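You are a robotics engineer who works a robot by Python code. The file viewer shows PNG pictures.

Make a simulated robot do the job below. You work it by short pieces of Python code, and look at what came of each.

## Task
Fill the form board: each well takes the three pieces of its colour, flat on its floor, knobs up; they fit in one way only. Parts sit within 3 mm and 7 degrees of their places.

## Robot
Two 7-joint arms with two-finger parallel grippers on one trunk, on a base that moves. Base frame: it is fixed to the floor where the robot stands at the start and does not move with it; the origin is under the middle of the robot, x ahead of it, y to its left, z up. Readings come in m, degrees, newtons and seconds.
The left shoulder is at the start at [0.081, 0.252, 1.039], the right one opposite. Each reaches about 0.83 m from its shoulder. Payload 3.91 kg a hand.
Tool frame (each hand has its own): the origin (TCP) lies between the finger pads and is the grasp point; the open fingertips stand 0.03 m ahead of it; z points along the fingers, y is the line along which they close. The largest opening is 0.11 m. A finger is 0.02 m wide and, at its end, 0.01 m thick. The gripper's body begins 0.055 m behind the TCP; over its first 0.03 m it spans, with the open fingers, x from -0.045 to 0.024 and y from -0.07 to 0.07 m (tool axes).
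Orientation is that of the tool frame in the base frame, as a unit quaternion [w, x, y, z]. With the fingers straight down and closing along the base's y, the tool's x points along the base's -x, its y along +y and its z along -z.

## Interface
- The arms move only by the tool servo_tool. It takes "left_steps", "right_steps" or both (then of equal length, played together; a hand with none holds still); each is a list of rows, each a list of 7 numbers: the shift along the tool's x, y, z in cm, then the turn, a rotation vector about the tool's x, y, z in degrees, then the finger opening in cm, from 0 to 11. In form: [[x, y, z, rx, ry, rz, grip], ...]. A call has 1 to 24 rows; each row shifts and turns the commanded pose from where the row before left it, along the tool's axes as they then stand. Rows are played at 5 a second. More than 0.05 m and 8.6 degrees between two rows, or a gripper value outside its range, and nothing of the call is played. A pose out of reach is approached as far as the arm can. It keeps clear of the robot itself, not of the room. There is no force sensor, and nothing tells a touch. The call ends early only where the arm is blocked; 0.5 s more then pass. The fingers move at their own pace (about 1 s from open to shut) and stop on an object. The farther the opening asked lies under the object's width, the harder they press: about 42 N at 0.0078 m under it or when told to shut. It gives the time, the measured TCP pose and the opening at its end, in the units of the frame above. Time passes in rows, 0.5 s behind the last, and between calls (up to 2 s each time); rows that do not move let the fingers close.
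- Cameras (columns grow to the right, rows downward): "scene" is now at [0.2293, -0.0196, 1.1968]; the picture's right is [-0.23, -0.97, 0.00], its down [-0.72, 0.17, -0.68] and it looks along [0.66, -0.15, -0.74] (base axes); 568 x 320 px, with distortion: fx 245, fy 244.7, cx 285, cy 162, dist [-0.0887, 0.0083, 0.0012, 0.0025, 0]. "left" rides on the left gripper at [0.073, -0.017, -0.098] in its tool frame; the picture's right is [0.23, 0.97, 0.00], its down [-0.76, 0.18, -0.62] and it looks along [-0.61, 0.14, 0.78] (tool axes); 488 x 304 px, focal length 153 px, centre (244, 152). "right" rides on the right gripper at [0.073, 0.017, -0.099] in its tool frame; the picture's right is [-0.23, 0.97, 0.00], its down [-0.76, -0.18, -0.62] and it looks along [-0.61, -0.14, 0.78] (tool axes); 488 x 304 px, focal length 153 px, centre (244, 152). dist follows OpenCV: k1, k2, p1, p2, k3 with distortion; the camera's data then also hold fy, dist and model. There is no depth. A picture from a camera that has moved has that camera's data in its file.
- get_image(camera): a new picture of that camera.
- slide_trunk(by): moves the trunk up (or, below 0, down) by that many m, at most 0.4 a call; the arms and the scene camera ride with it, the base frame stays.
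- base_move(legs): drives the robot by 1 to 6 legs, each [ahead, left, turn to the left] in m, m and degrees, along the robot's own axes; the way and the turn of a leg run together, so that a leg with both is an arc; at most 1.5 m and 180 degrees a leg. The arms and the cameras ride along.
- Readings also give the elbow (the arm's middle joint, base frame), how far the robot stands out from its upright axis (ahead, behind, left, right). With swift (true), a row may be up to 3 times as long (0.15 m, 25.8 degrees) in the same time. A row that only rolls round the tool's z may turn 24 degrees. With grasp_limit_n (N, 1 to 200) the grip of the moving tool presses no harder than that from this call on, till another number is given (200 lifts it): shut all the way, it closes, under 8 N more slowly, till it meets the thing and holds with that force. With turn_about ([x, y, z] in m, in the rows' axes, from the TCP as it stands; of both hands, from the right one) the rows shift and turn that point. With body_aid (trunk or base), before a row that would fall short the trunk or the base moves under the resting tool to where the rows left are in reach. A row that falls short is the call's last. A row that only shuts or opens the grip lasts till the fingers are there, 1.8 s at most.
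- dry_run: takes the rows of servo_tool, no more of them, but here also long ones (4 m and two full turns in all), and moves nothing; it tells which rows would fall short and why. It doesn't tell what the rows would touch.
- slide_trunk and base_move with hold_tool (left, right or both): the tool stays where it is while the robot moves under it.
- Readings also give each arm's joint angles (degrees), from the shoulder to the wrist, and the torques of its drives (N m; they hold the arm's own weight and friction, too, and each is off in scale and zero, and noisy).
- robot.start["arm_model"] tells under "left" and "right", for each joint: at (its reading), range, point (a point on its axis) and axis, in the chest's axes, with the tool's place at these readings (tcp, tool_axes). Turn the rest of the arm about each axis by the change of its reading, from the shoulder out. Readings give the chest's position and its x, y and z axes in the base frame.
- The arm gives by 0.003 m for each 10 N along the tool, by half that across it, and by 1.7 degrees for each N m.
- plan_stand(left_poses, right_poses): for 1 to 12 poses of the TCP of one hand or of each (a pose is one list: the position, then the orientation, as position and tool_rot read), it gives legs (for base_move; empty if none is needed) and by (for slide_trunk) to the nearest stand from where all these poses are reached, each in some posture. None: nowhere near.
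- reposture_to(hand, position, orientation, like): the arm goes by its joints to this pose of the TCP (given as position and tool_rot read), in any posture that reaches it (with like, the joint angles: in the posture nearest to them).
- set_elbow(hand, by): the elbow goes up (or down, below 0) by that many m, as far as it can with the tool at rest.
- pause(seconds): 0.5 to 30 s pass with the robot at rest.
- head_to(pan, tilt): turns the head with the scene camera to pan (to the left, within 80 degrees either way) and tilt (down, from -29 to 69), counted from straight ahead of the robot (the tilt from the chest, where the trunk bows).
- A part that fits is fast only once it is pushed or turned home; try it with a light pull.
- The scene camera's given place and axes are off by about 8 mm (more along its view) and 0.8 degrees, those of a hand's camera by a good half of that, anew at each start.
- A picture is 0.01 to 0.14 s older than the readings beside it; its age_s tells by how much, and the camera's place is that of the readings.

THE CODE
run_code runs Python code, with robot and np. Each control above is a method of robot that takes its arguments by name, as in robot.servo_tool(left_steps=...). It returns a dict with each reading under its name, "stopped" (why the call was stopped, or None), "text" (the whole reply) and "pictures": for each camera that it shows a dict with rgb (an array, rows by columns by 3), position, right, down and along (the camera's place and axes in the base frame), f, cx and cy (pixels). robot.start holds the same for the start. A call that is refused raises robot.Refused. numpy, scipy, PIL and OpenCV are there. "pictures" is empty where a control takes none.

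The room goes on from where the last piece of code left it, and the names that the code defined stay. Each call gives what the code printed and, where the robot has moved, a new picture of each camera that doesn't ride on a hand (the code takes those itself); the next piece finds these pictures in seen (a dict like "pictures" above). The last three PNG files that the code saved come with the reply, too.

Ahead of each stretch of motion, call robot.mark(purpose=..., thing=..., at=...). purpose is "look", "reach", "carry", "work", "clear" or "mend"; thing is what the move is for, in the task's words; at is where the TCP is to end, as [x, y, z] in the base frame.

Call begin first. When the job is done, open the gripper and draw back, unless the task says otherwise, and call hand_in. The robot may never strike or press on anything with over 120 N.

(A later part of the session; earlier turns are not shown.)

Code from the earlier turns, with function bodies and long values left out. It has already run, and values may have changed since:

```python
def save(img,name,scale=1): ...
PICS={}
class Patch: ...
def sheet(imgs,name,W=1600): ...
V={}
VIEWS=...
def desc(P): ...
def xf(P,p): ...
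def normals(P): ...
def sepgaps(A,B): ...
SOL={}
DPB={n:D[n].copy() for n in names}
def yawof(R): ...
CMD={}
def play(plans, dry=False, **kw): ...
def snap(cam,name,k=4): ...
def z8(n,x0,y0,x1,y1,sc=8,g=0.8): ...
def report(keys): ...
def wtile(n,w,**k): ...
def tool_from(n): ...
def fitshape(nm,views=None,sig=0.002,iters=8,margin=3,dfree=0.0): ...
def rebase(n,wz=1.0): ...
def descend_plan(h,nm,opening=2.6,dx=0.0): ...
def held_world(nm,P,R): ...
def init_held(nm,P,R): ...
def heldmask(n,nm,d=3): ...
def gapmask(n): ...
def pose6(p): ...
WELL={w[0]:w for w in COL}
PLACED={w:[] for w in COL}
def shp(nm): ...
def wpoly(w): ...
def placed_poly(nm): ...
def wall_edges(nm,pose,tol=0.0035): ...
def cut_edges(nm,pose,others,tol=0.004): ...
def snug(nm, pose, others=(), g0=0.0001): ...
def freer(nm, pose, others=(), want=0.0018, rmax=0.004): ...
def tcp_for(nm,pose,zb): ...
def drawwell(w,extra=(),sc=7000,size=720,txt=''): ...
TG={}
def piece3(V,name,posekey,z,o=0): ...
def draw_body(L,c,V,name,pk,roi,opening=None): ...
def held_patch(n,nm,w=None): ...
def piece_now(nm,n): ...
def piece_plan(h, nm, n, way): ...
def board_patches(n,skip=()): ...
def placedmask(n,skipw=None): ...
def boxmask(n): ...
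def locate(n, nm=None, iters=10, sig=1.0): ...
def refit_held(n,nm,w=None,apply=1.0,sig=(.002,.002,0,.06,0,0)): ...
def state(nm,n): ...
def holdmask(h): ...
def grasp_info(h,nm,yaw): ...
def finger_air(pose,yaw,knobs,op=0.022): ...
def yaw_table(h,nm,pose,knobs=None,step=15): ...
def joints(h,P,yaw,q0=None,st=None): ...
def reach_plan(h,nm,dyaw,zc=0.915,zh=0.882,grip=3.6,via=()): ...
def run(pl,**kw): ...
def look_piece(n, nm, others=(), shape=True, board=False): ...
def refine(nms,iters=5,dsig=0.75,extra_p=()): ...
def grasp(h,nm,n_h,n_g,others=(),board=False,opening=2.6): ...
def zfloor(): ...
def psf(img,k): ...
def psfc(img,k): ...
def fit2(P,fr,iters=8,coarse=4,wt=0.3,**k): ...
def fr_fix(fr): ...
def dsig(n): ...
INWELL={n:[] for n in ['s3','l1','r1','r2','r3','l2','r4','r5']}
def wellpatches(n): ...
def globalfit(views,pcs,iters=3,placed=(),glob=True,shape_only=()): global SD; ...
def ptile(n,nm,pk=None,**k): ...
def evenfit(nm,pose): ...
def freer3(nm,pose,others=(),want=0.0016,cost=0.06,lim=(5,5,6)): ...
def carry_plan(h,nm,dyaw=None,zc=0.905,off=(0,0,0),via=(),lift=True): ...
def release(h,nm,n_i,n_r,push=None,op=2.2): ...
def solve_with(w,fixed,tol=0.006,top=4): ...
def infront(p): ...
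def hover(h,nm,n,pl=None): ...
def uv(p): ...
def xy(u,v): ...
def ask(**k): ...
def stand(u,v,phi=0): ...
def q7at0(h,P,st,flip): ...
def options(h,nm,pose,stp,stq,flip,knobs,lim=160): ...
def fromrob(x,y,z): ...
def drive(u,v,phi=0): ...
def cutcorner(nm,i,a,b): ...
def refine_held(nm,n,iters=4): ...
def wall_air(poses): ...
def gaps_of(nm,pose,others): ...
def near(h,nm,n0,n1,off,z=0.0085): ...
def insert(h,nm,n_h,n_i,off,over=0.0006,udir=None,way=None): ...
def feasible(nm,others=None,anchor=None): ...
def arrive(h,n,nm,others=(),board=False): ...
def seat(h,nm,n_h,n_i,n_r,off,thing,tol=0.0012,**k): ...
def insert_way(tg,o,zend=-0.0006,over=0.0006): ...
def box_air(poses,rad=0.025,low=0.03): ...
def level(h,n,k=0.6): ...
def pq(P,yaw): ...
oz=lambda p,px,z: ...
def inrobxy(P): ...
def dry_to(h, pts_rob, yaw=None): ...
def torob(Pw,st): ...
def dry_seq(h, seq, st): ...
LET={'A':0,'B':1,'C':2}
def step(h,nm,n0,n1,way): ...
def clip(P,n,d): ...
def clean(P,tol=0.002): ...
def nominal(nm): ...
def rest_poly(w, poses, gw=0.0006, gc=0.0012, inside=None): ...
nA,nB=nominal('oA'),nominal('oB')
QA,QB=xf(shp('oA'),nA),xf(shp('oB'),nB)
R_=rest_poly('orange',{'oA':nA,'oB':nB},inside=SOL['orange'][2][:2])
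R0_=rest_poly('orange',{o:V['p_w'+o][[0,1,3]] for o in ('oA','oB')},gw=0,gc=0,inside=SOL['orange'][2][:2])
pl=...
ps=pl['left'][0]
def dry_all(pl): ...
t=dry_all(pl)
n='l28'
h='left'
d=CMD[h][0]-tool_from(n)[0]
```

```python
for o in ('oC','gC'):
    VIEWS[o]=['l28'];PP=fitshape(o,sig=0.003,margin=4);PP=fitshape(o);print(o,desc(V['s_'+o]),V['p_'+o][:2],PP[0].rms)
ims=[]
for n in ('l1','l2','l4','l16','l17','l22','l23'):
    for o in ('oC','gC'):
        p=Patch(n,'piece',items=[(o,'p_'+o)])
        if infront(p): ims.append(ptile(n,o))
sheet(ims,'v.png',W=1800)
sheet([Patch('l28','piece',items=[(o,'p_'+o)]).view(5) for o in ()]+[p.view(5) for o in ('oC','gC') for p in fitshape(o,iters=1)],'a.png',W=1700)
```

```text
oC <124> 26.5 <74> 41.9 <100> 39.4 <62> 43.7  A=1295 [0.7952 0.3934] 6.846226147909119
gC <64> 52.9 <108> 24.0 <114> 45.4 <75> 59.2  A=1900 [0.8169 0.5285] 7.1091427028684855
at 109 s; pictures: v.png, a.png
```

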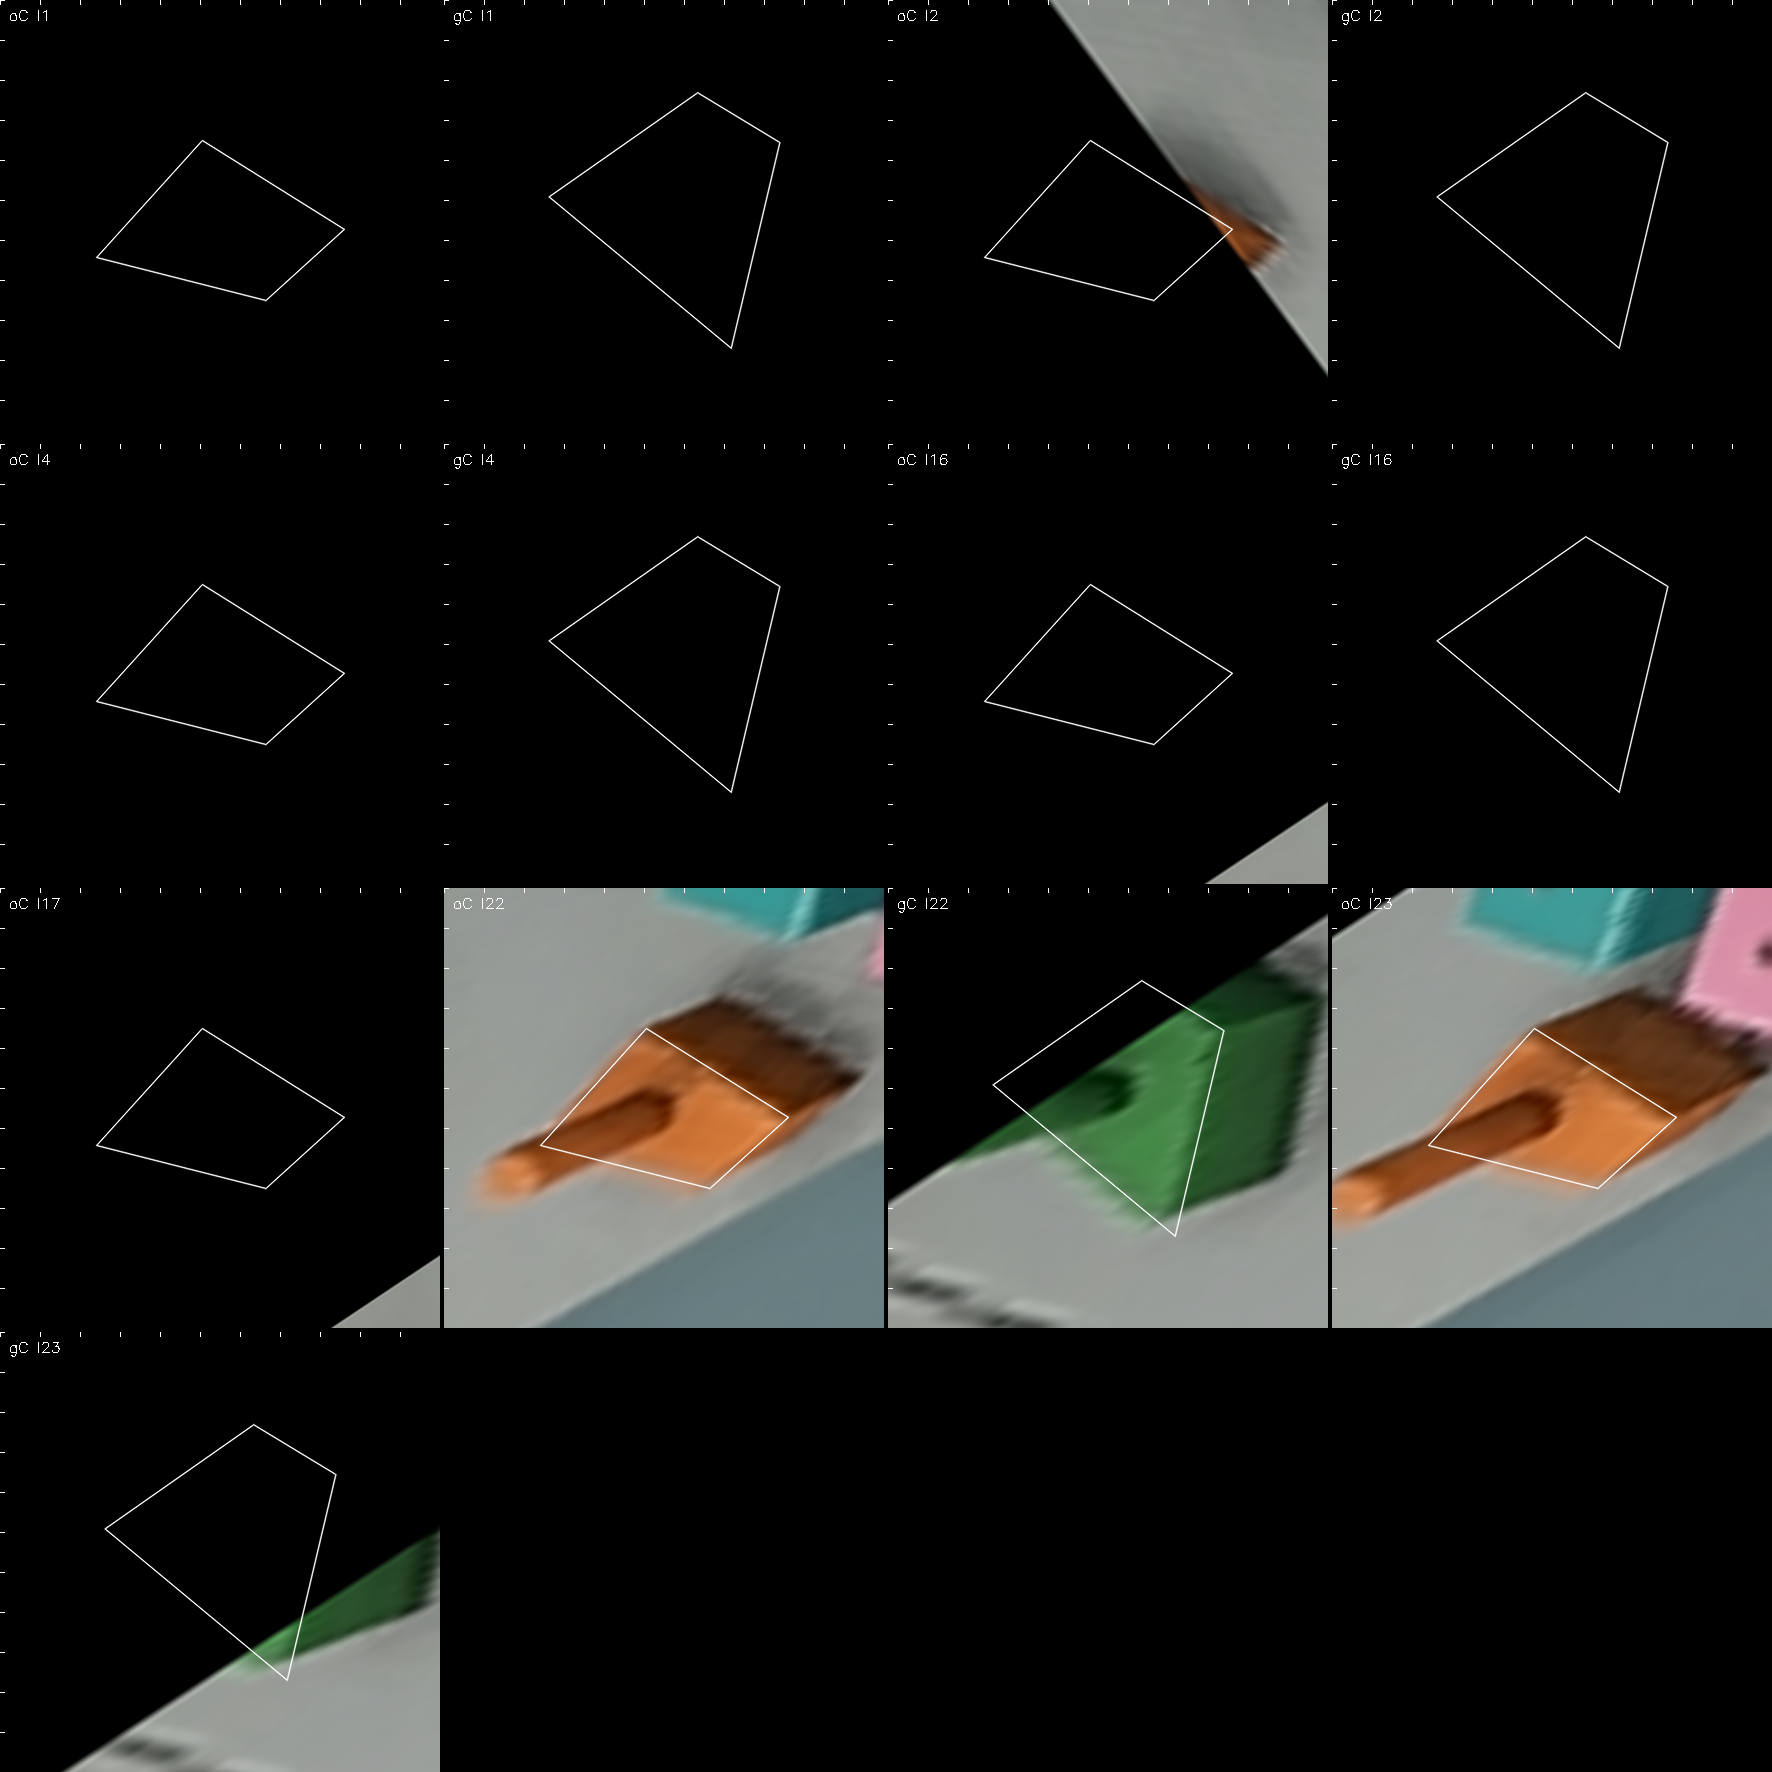

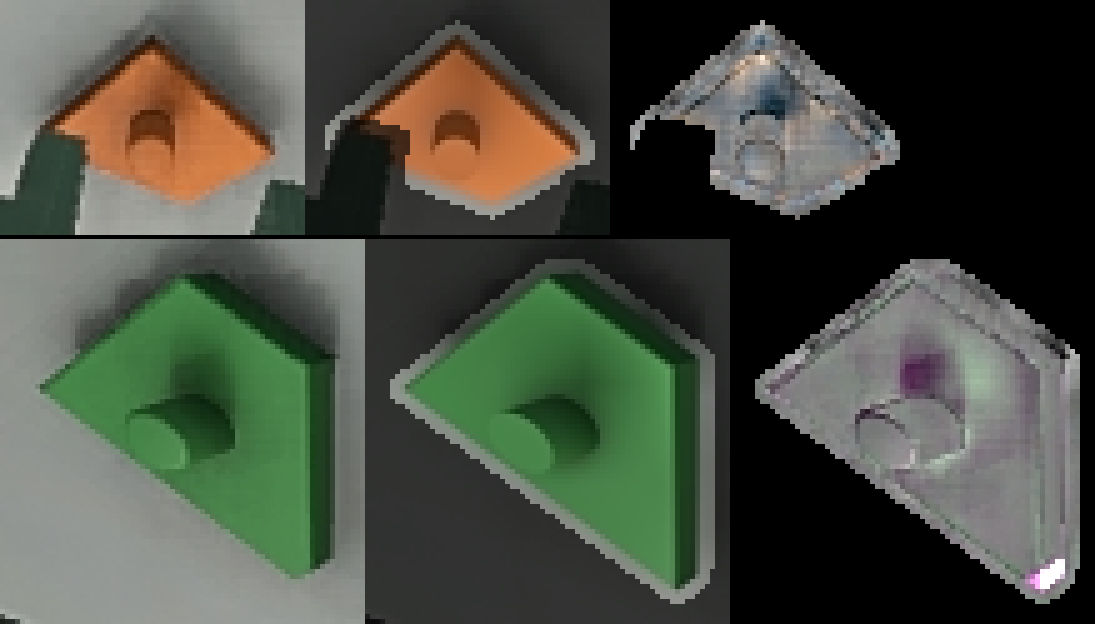

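```python
cutcorner('gC',0,0.005,0.005);fitshape('gC');print(desc(V['s_gC']))
VIEWS['oC']=['l28','l22'];VIEWS['gC']=['l28','l22']
P=refine(['oC','gC','rA','yB','bB'])
print([ (p.n,p.items[0][0],round(float(p.rms),1)) for p in P if p.ok], pose6(V['d_l28']-DPB['l28']))
im=grasp('left','oC','l28','l29',others=['gC','rA'])
refine_held('oC','l29')
sheet([im,z8('l29',180,60,320,170,7)],'v.png',W=1700);save(PICS['l29']['rgb'],'b.png',3)
```

```text
<112> 5.7 <131> 47.6 <108> 24.0 <114> 45.3 <75> 54.7  A=1906
oC <125> 26.8 <72> 42.4 <100> 39.2 <62> 43.5  A=1294 [0.796  0.3932]
gC <115> 5.9 <128> 47.6 <108> 24.1 <114> 45.1 <76> 54.3  A=1901 [0.8177 0.528 ]
rA <127> 49.2 <55> 44.6 <98> 41.7 <79> 22.6  A=1365 [0.8267 0.1331]
yB <100> 49.1 <101> 13.8 <103> 55.0 <102> 10.3 <134> 27.4  A=1338 [0.9817 0.1389]
bB <104> 37.1 <89> 26.1 <121> 59.0 <45> 57.6  A=1693 [0.9931 0.2834]
[('l28', 'oC', 6.8), ('l22', 'oC', 7.2), ('l28', 'gC', 4.8), ('l22', 'gC', 5.9), ('l2', 'rA', 4.2), ('l4', 'rA', 4.4), ('l16', 'rA', 4.7), ('l22', 'rA', 5.2), ('l28', 'rA', 4.4), ('l1', 'yB', 5.1), ('l2', 'yB', 3.8), ('l4', 'yB', 5.2), ('l5', 'yB', 5.0), ('l22', 'yB', 5.1), ('l1', 'bB', 4.1), ('l2', 'bB', 4.9), ('l4', 'bB', 4.4), ('s1', 'bB', 11.8), ('l22', 'bB', 3.4)] [ 2.97 -3.47  0.82 -0.11 -0.08  0.05]
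rebase left [ 5.96 -4.33  2.3 ] rot [-0.14  0.04 -0.17]
left at [0.7937 0.3963 0.8421] err mm [-2.3  3.1  0.3] deg [ 0.    0.   -0.07] w 0.0109 q [124. 116. -92.  48. -89.  88. -38.]
at grip: tcp-cmd [-0.14 -0.78  0.77] seen [('piece', 4.5), ('piece', 4.9)]
held [   0.      0.     -0.77 -175.78    0.      0.  ] -> [  -0.48   -0.12   -0.77 -175.04    0.      0.  ] sd [0.05 0.06 0.   0.12 0.   0.  ] rms 7.0
held [  -0.48   -0.12   -0.77 -175.04    0.      0.  ] -> [  -0.49   -0.12   -0.77 -175.03    0.      0.  ] sd [0.05 0.06 0.   0.12 0.   0.  ] rms 7.0
oC <124> 26.9 <73> 42.4 <100> 38.9 <63> 43.2  A=1290 [  -0.41   -0.2    -0.77 -174.95    0.      0.  ]
at 112 s; pictures: scene, v.png, b.png
```

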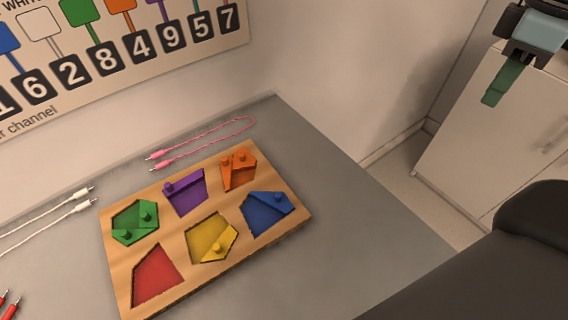

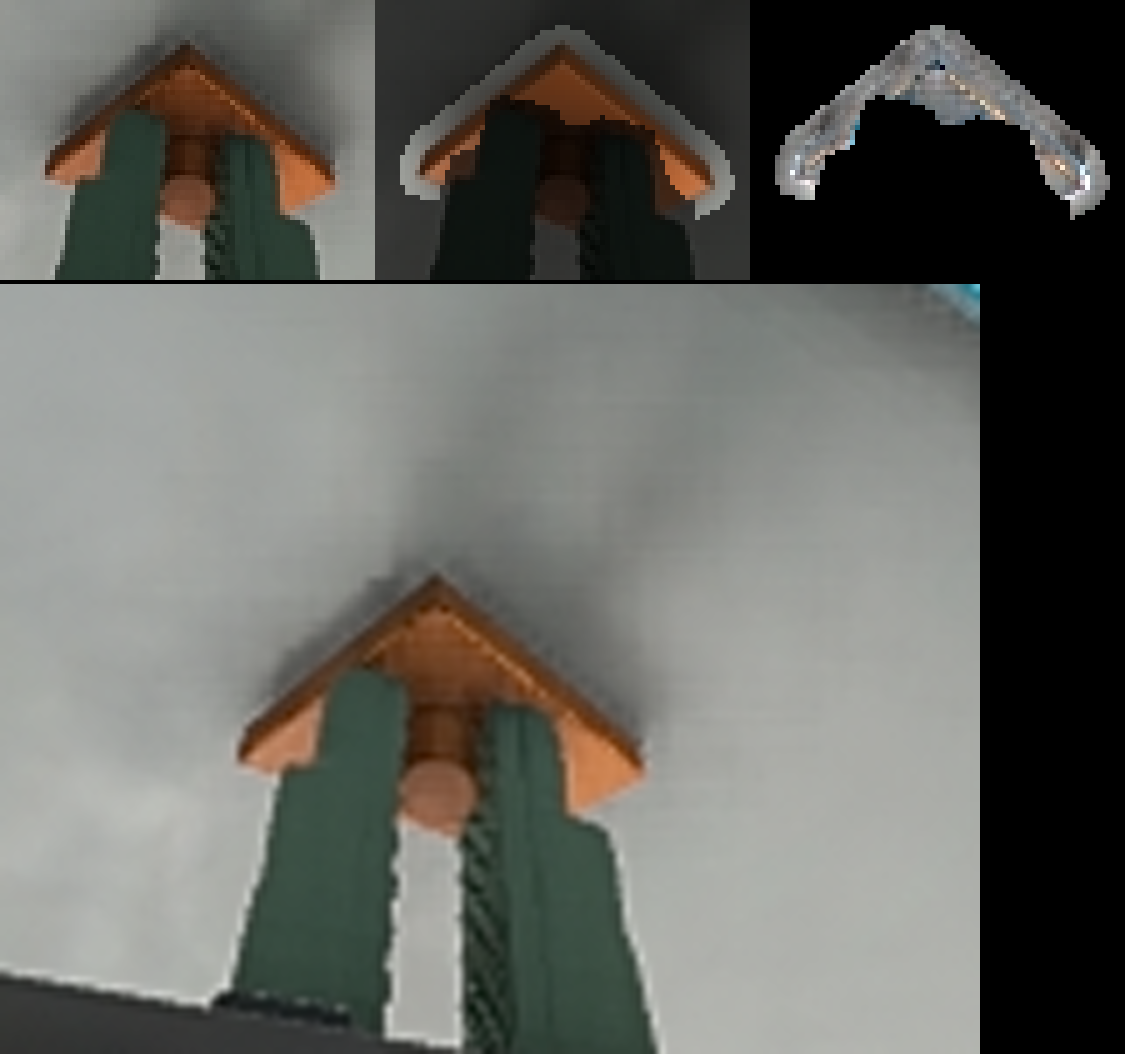

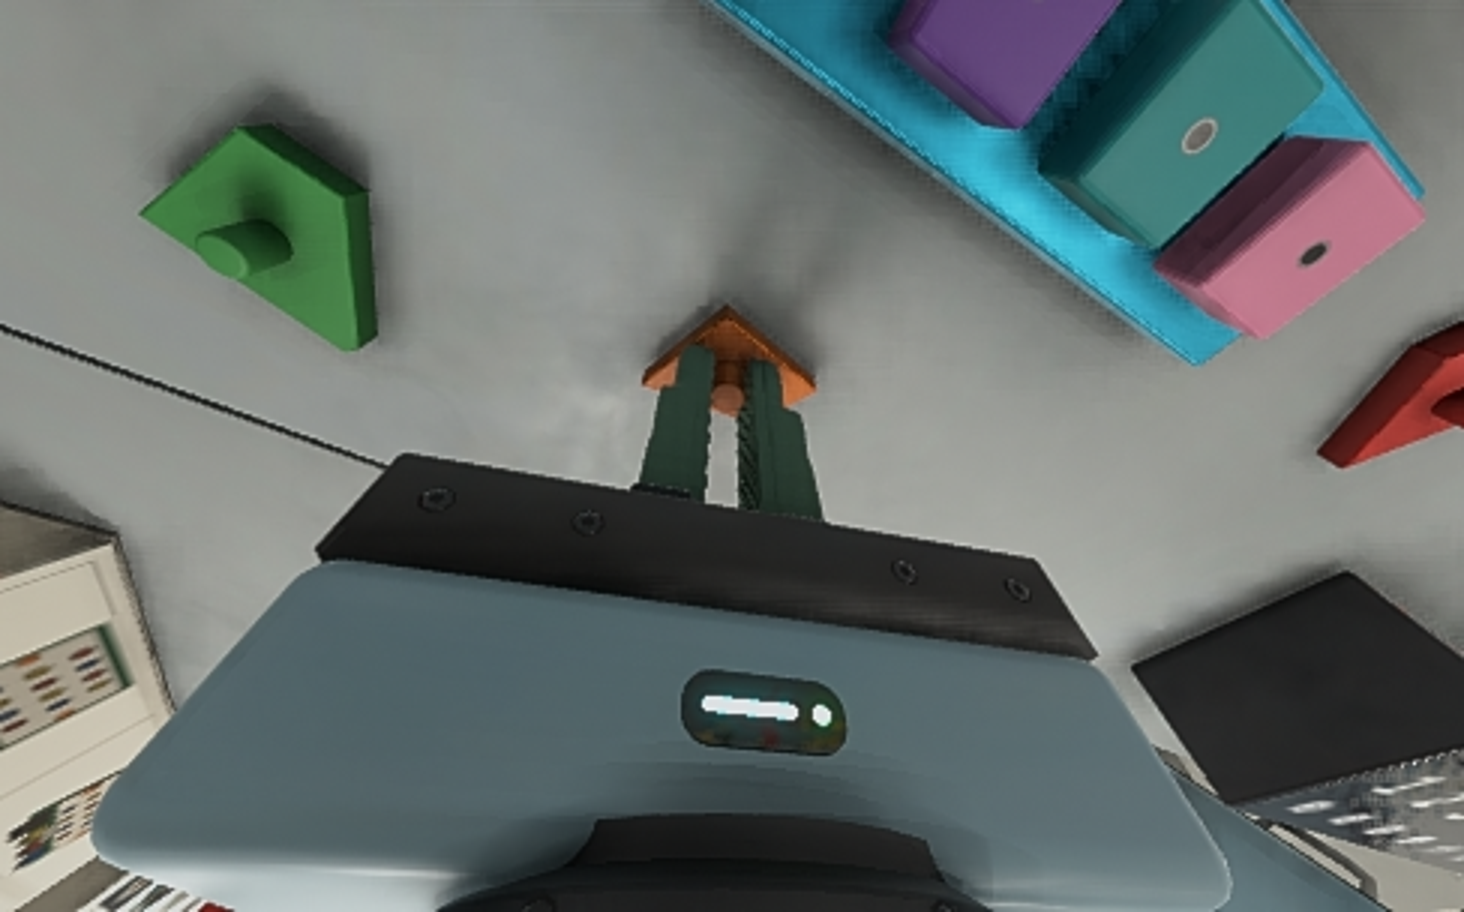

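```python
VIEWS['gC'].append('l29')
def centre(nm,pose,others):
    d=freer3(nm,pose,others,cost=0.005);p=pose+d;print('gaps',(np.sort(gaps_of(nm,p,others))[:8]*1e3).round(2));return p
rs=solve_with('orange',{o:V['p_w'+o][[0,1,3]] for o in ('oA','oB')});print([round(r[1]*1e3,2) for r in rs])
TG['oC']=centre('oC',rs[0][0][2],['oA','oB']);nom=evenfit('oC',TG['oC']);print(((TG['oC']-nom)*[1e3,1e3,57.3]).round(2))
sheet([drawwell('orange',[('oC',TG['oC'],(255,0,0))])],'v.png')
off=np.zeros(3)
rebase('l29',wz=0.7)
LAG=np.array([0.0,-0.003,0])
pl={'left':carry_plan('left','oC',off=LAG,zc=0.935,via=[np.r_[xy(0.76,0.42),0.94],np.r_[xy(0.82,0.05),0.935]])}
ps=pl['left'][0];print(len(ps),wall_air(ps),box_air(ps,rad=0.04,low=0.043),yawof(ps[-1][1]),finger_air(TG['oC'],yawof(ps[-1][1]),[V['p_w'+o][:2] for o in sum(PLACED.values(),[])]));print(dry_all(pl))
```

```text
[-0.08, -0.08, -0.08, -3.98]
oC entry offset [ 0.01 -0.02] -0.1 air along the way [0.73, 0.73, 0.72, 0.71]
gaps [0.73 0.74 0.81 1.03 1.05 1.07 1.31 1.73]
oC g=0.80 [(27, 0.65, 0.95), (43, 0.86, 0.74)]
[-0.05  0.19 -0.61]
rebase left [-0.14 -0.78  0.77] rot [ 0.06 -0.   -0.05]
31 (0.081, 0.32) 0.071 162.05054900518928 0.0113876615257719
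every row is in reach
at 112 s; pictures: scene, v.png
```

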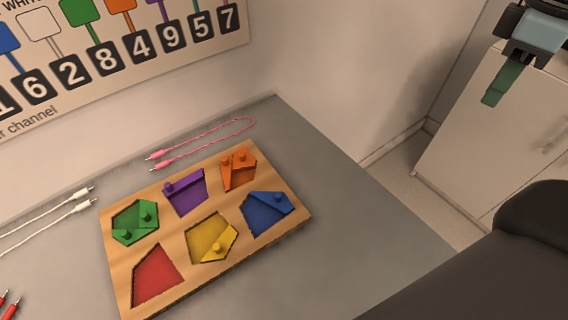

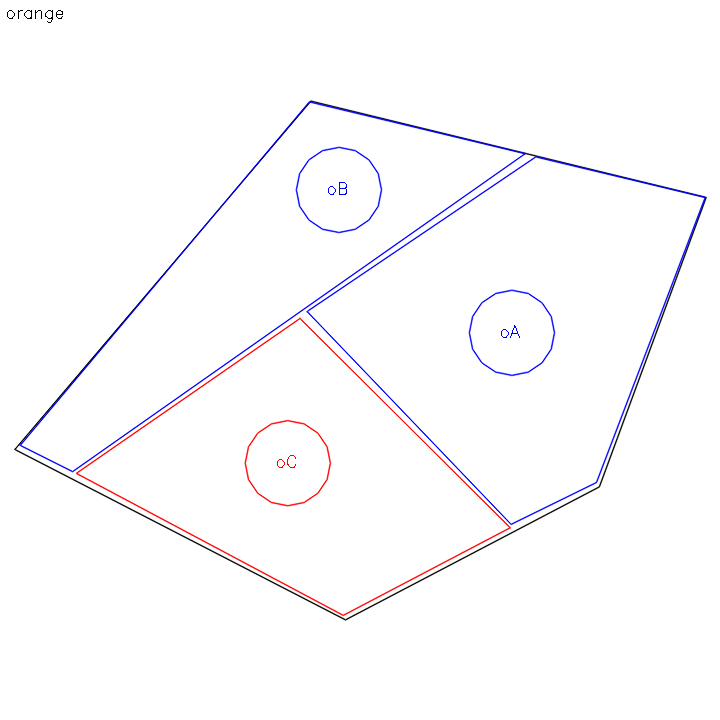

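```python
robot.mark(purpose="carry",thing="orange piece",at=[float(TG['oC'][0]),float(TG['oC'][1]),0.853])
P=hover('left','oC','l30',pl)
```

```text
24 rows
left at [ 0.7039 -0.4441  0.9323] err mm [-0.8  3.5 -2.7] deg [ 0.21 -0.15 -0.07] w 0.0109 q [127.  32. -78. 114. -82. 102. 101.]
7 rows
left at [ 0.6354 -0.6158  0.8688] err mm [-0.4  5.2 -1.8] deg [ 0.13  0.1  -0.11] w 0.0109 q [123.   1. -86.  84. -91.  94.  99.]
l30 d [-0.33  1.23 -1.43  0.13 -0.16 -0.02] sd [0.04 0.05 0.05 0.02 0.02 0.01] rms ['g6.8', 'p8.4', 'o6.1', 'r6.4', 'y4.8', 'b4.4', 'b4.8']
held [  -0.41   -0.2    -0.77 -174.95    0.      0.  ] -> [  -0.8    -0.37   -0.77 -175.13    0.      0.  ] sd [0.07 0.07 0.   0.19 0.   0.  ] rms 6.2
oC from target mm [-0.51  0.55] deg -0.12 above floor 13.32 tilt [-0.02 -0.29] gaps [-0.02  0.66  0.8   0.84  0.86] tcp-cmd [-0.53  3.34 -2.68]
at 119 s; pictures: scene, v.png, b.png
```

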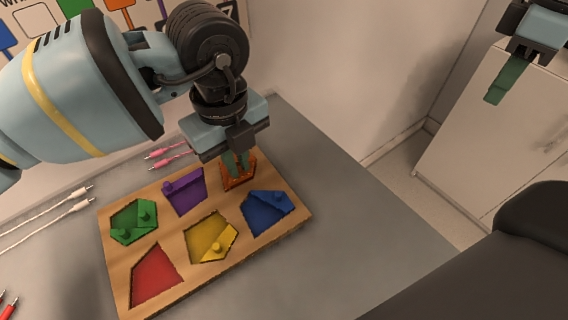

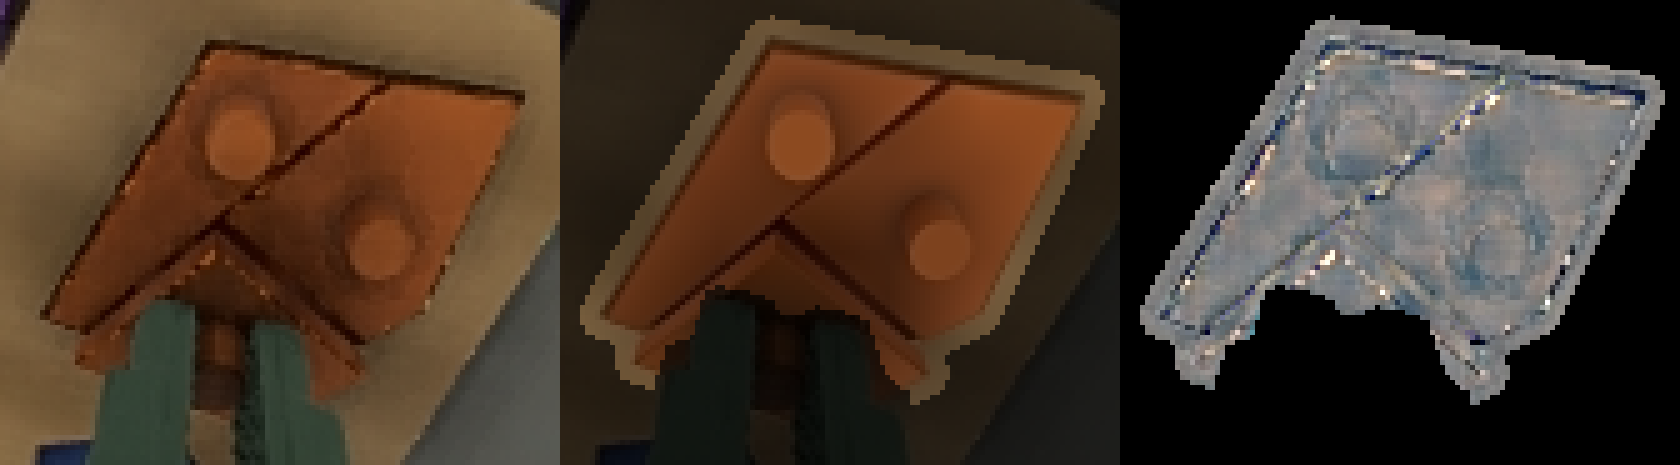

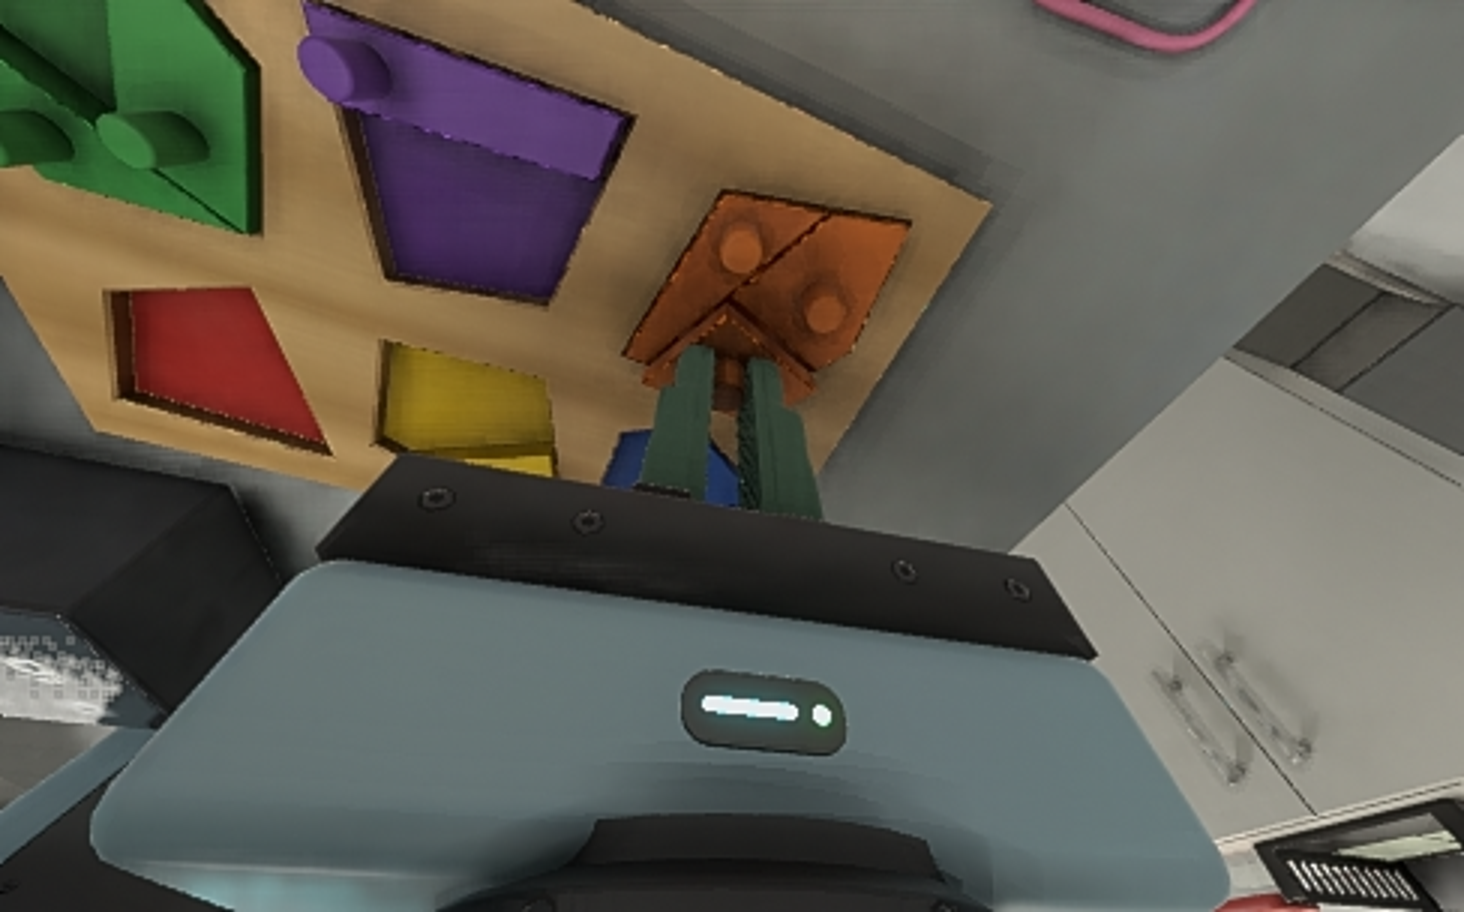

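```python
def refit_placed(n,nm,sig=(.0005,.0005,0,.012,0,0),apply=0.6):
    w=WELL[nm[0]];P=locate(n,nm);q=[a for a in P if getattr(a,'w',None)==w and a.kind!='piece'][0]
    old={o:V['p_w'+o].copy() for o in PLACED[w]}
    SD=fit2([q],{'p_w'+o:(None,list(sig)) for o in PLACED[w]},coarse=0)
    for o in PLACED[w]:
        print(o,'moved',pose6(V['p_w'+o]-old[o]),'sd',pose6(SD['p_w'+o]) if SD else '');V['p_w'+o]=old[o]+apply*(V['p_w'+o]-old[o]);feasible(o)
    return q
q=refit_placed('l30','oC')
TG['oC']=centre('oC',TG['oC'],['oA','oB']);state('oC','l30');sheet([q.view(7)],'v.png',W=2400)
```

```text
l30 d [-0.23  1.28 -1.42  0.12 -0.12 -0.01] sd [0.04 0.05 0.05 0.02 0.01 0.01] rms ['g6.8', 'p8.4', 'o6.1', 'r6.4', 'y4.8', 'b4.4', 'b4.8']
oB moved [ 0.3   0.04  0.   -0.71  0.    0.  ] sd [0.08 0.08 0.   0.12 0.   0.  ]
oA moved [ 0.09 -0.17  0.    0.6   0.    0.  ] sd [0.1  0.12 0.   0.3  0.   0.  ]
oC entry offset [ 0.27 -0.01] -0.3 air along the way [0.89, 0.83, 0.78, 0.73]
gaps [0.89 0.9  0.98 1.16 1.17 1.28 1.44 1.68]
oC from target mm [-0.77  0.57] deg 0.15 above floor 13.37 tilt [ 0.01 -0.27] gaps [-0.01  0.66  0.82  0.85  1.36] tcp-cmd [-0.49  3.36 -2.63]
at 119 s; pictures: none, as the robot has not moved
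```

```python
step('left','oC','l30','l31',[(TG['oC'],0.0113)])
```

```text
left at [ 0.6346 -0.6173  0.866 ] err mm [-1.9  4.3 -2.5] deg [0.02 0.11 0.04] w 0.0109 q [123.   1. -86.  84. -91.  94.  99.]
l31 d [-0.72  0.58  0.5   0.1  -0.13  0.  ] sd [0.04 0.05 0.05 0.02 0.02 0.01] rms ['g6.8', 'p8.1', 'o5.5', 'r6.3', 'y4.8', 'b3.9', 'b4.6']
held [  -0.41   -0.2    -0.77 -174.95    0.      0.  ] -> [  -0.67   -0.31   -0.77 -175.29    0.      0.  ] sd [0.07 0.08 0.   0.2  0.   0.  ] rms 5.7
oC from target mm [-0.52  0.7 ] deg 0.19 above floor 11.64 tilt [ 0.06 -0.17] gaps [0.17 0.81 1.1  1.11 1.13] tcp-cmd [-0.97  4.13 -2.29]
at 120 s; pictures: scene, v.png
```

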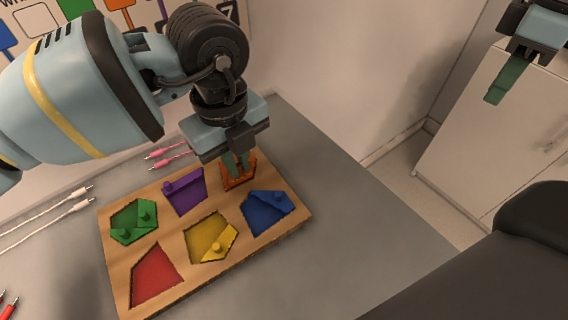

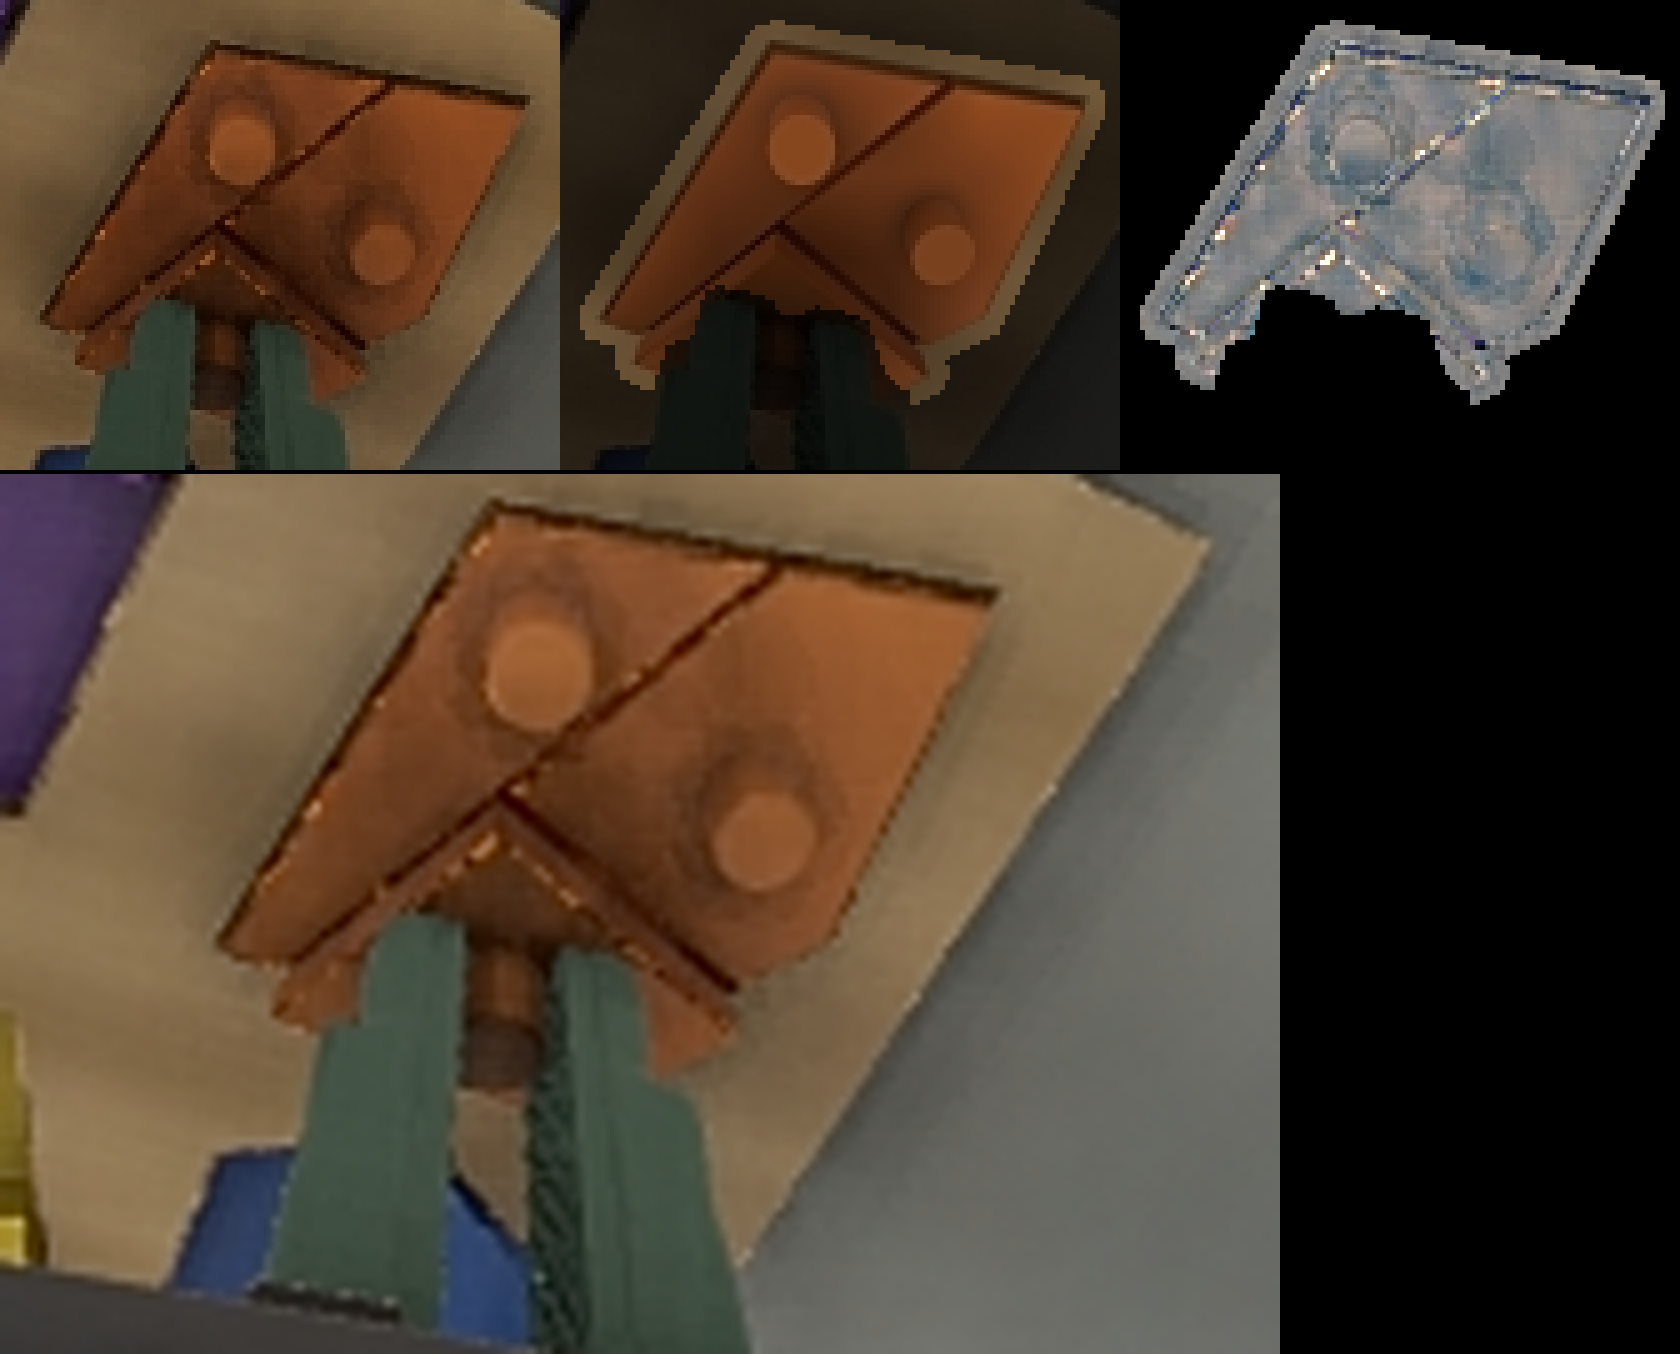

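```python
V['p_hoC'][:2]+=np.array([-0.00013,-0.00005])
t=TG['oC'];way=[(t,0.0112),(t,0.0095),(t,0.007),(t,0.004),(t,0.0015),(t,-0.0005)]
p,z=insert('left','oC','l31','l32',np.zeros(3),way=way)
```

```text
left at [ 0.6368 -0.6183  0.8544] err mm [-0.1  4.  -2. ] deg [0.13 0.09 0.23] w 0.0109 q [122.   1. -87.  84. -92.  93.  98.]
l32 d [ 0.35 -1.02  0.07  0.1  -0.14  0.05] sd [0.04 0.05 0.05 0.01 0.02 0.01] rms ['g7.2', 'p7.9', 'o5.8', 'r6.2', 'y4.6', 'b5.6', 'b4.7']
held [  -0.54   -0.25   -0.77 -174.95    0.      0.  ] -> [  -0.76   -0.67   -0.77 -174.97    0.      0.  ] sd [0.07 0.08 0.   0.19 0.   0.  ] rms 5.8
oC from target mm [ 0.63 -0.87] deg 0.2 above floor -0.61 tilt [ 0.03 -0.22] gaps [-0.25  0.42  1.05  1.09  1.41] tcp-cmd [-0.36  3.23 -2.4 ]
at 121 s; pictures: scene, v.png
```

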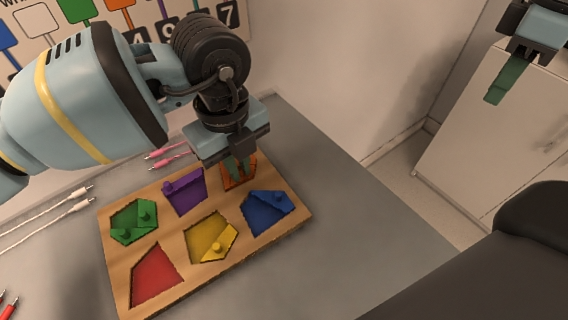

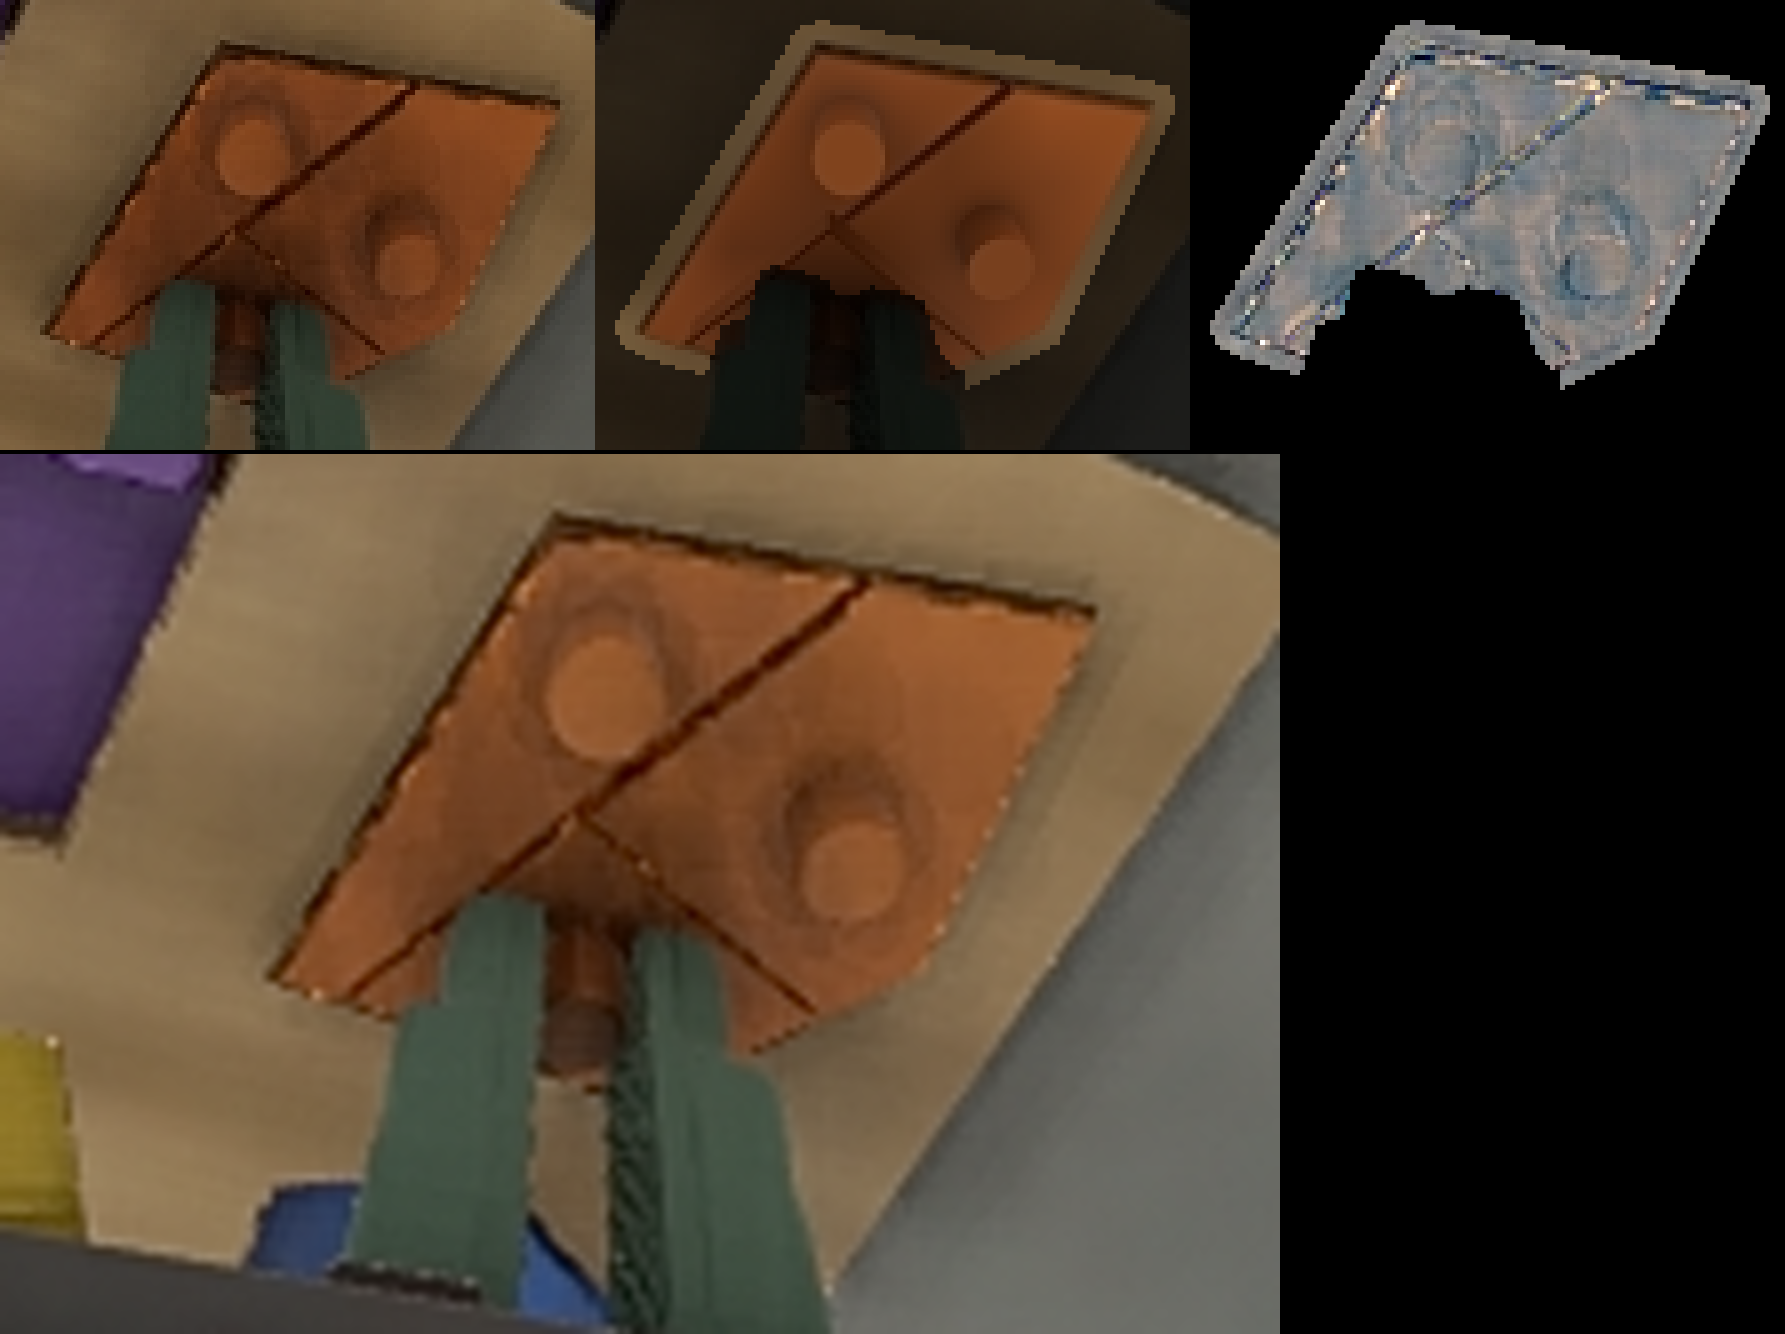

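```python
robot.mark(purpose="clear",thing="orange piece",at=[float(TG['oC'][0]),float(TG['oC'][1]),0.91])
release('left','oC','l32','l33')
for nm in ('yB','pA','rA'):
    yaw_table('left',nm,SOL[WELL[nm[0]]][LET[nm[1]]])
```

```text
left at [ 0.6368 -0.6183  0.8543] err mm [-0.1  4.  -2.1] deg [ 0.26  0.19 -0.24] w 0.0219 q [122.   1. -87.  84. -92.  93.  98.]
l33 d [-0.26 -0.1   0.06  0.02 -0.15 -0.  ] sd [0.05 0.05 0.05 0.01 0.02 0.01] rms ['g7.6', 'p8.3', 'o5.7', 'r5.8', 'y5.6', 'b4.3', 'b5.2']
let go: moved [ 0.02 -0.07  0.   -0.24  0.    0.  ] from target [ 0.65 -0.94] -0.04 gaps [-0.2   0.3   0.96  1.17  1.29  1.42] tcp moved [ 0.03 -0.07 -0.14]
yB turn 90.5 now 161.7
-180:0.54/2  -165:3.92/3  -150:3.84/2  -135:2.02/1  -120:2.57/4  -105:1.71/9  -90:1.38/13  -75:0.67/14  -60:0.62/13  -45:0.62/10  -30:0.62/6  -15:0.64/1  0:0.65/2  15:0.77/3  30:0.89/2  45:0.98/1  60:1.11/4  75:1.05/9  90:1.05/13  105:0.63/14  120:0.59/13  135:0.50/10  150:0.47/6  165:0.48/1
pA turn 146.4 now 161.7
-180:1.19/15  -165:0.59/16  -150:0.55/20  -135:0.55/25  -120:0.54/28  -105:0.54/28  -90:0.61/24  -75:0.66/19  -60:0.53/16  -45:0.67/15  -30:0.70/17  -15:0.73/17  0:0.71/15  15:0.67/16  30:0.64/20  45:0.61/25  60:0.52/28  75:0.74/28  90:0.73/24  105:0.63/19  120:0.63/16  135:0.63/15  150:0.63/17  165:0.77/17
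rA turn -55.2 now 161.7
-180:1.42/41  -165:1.71/43  -150:1.70/48  -135:0.51/53  -120:0.46/51  -105:0.45/48  -90:0.45/44  -75:0.49/41  -60:0.58/40  -45:0.74/42  -30:1.42/42  -15:1.47/40  0:1.04/41  15:1.08/43  30:0.90/48  45:0.91/53  60:0.90/51  75:0.48/48  90:0.66/44  105:0.92/41  120:0.89/40  135:0.87/42  150:0.87/42  165:1.10/40
at 122 s; pictures: scene, v.png
```

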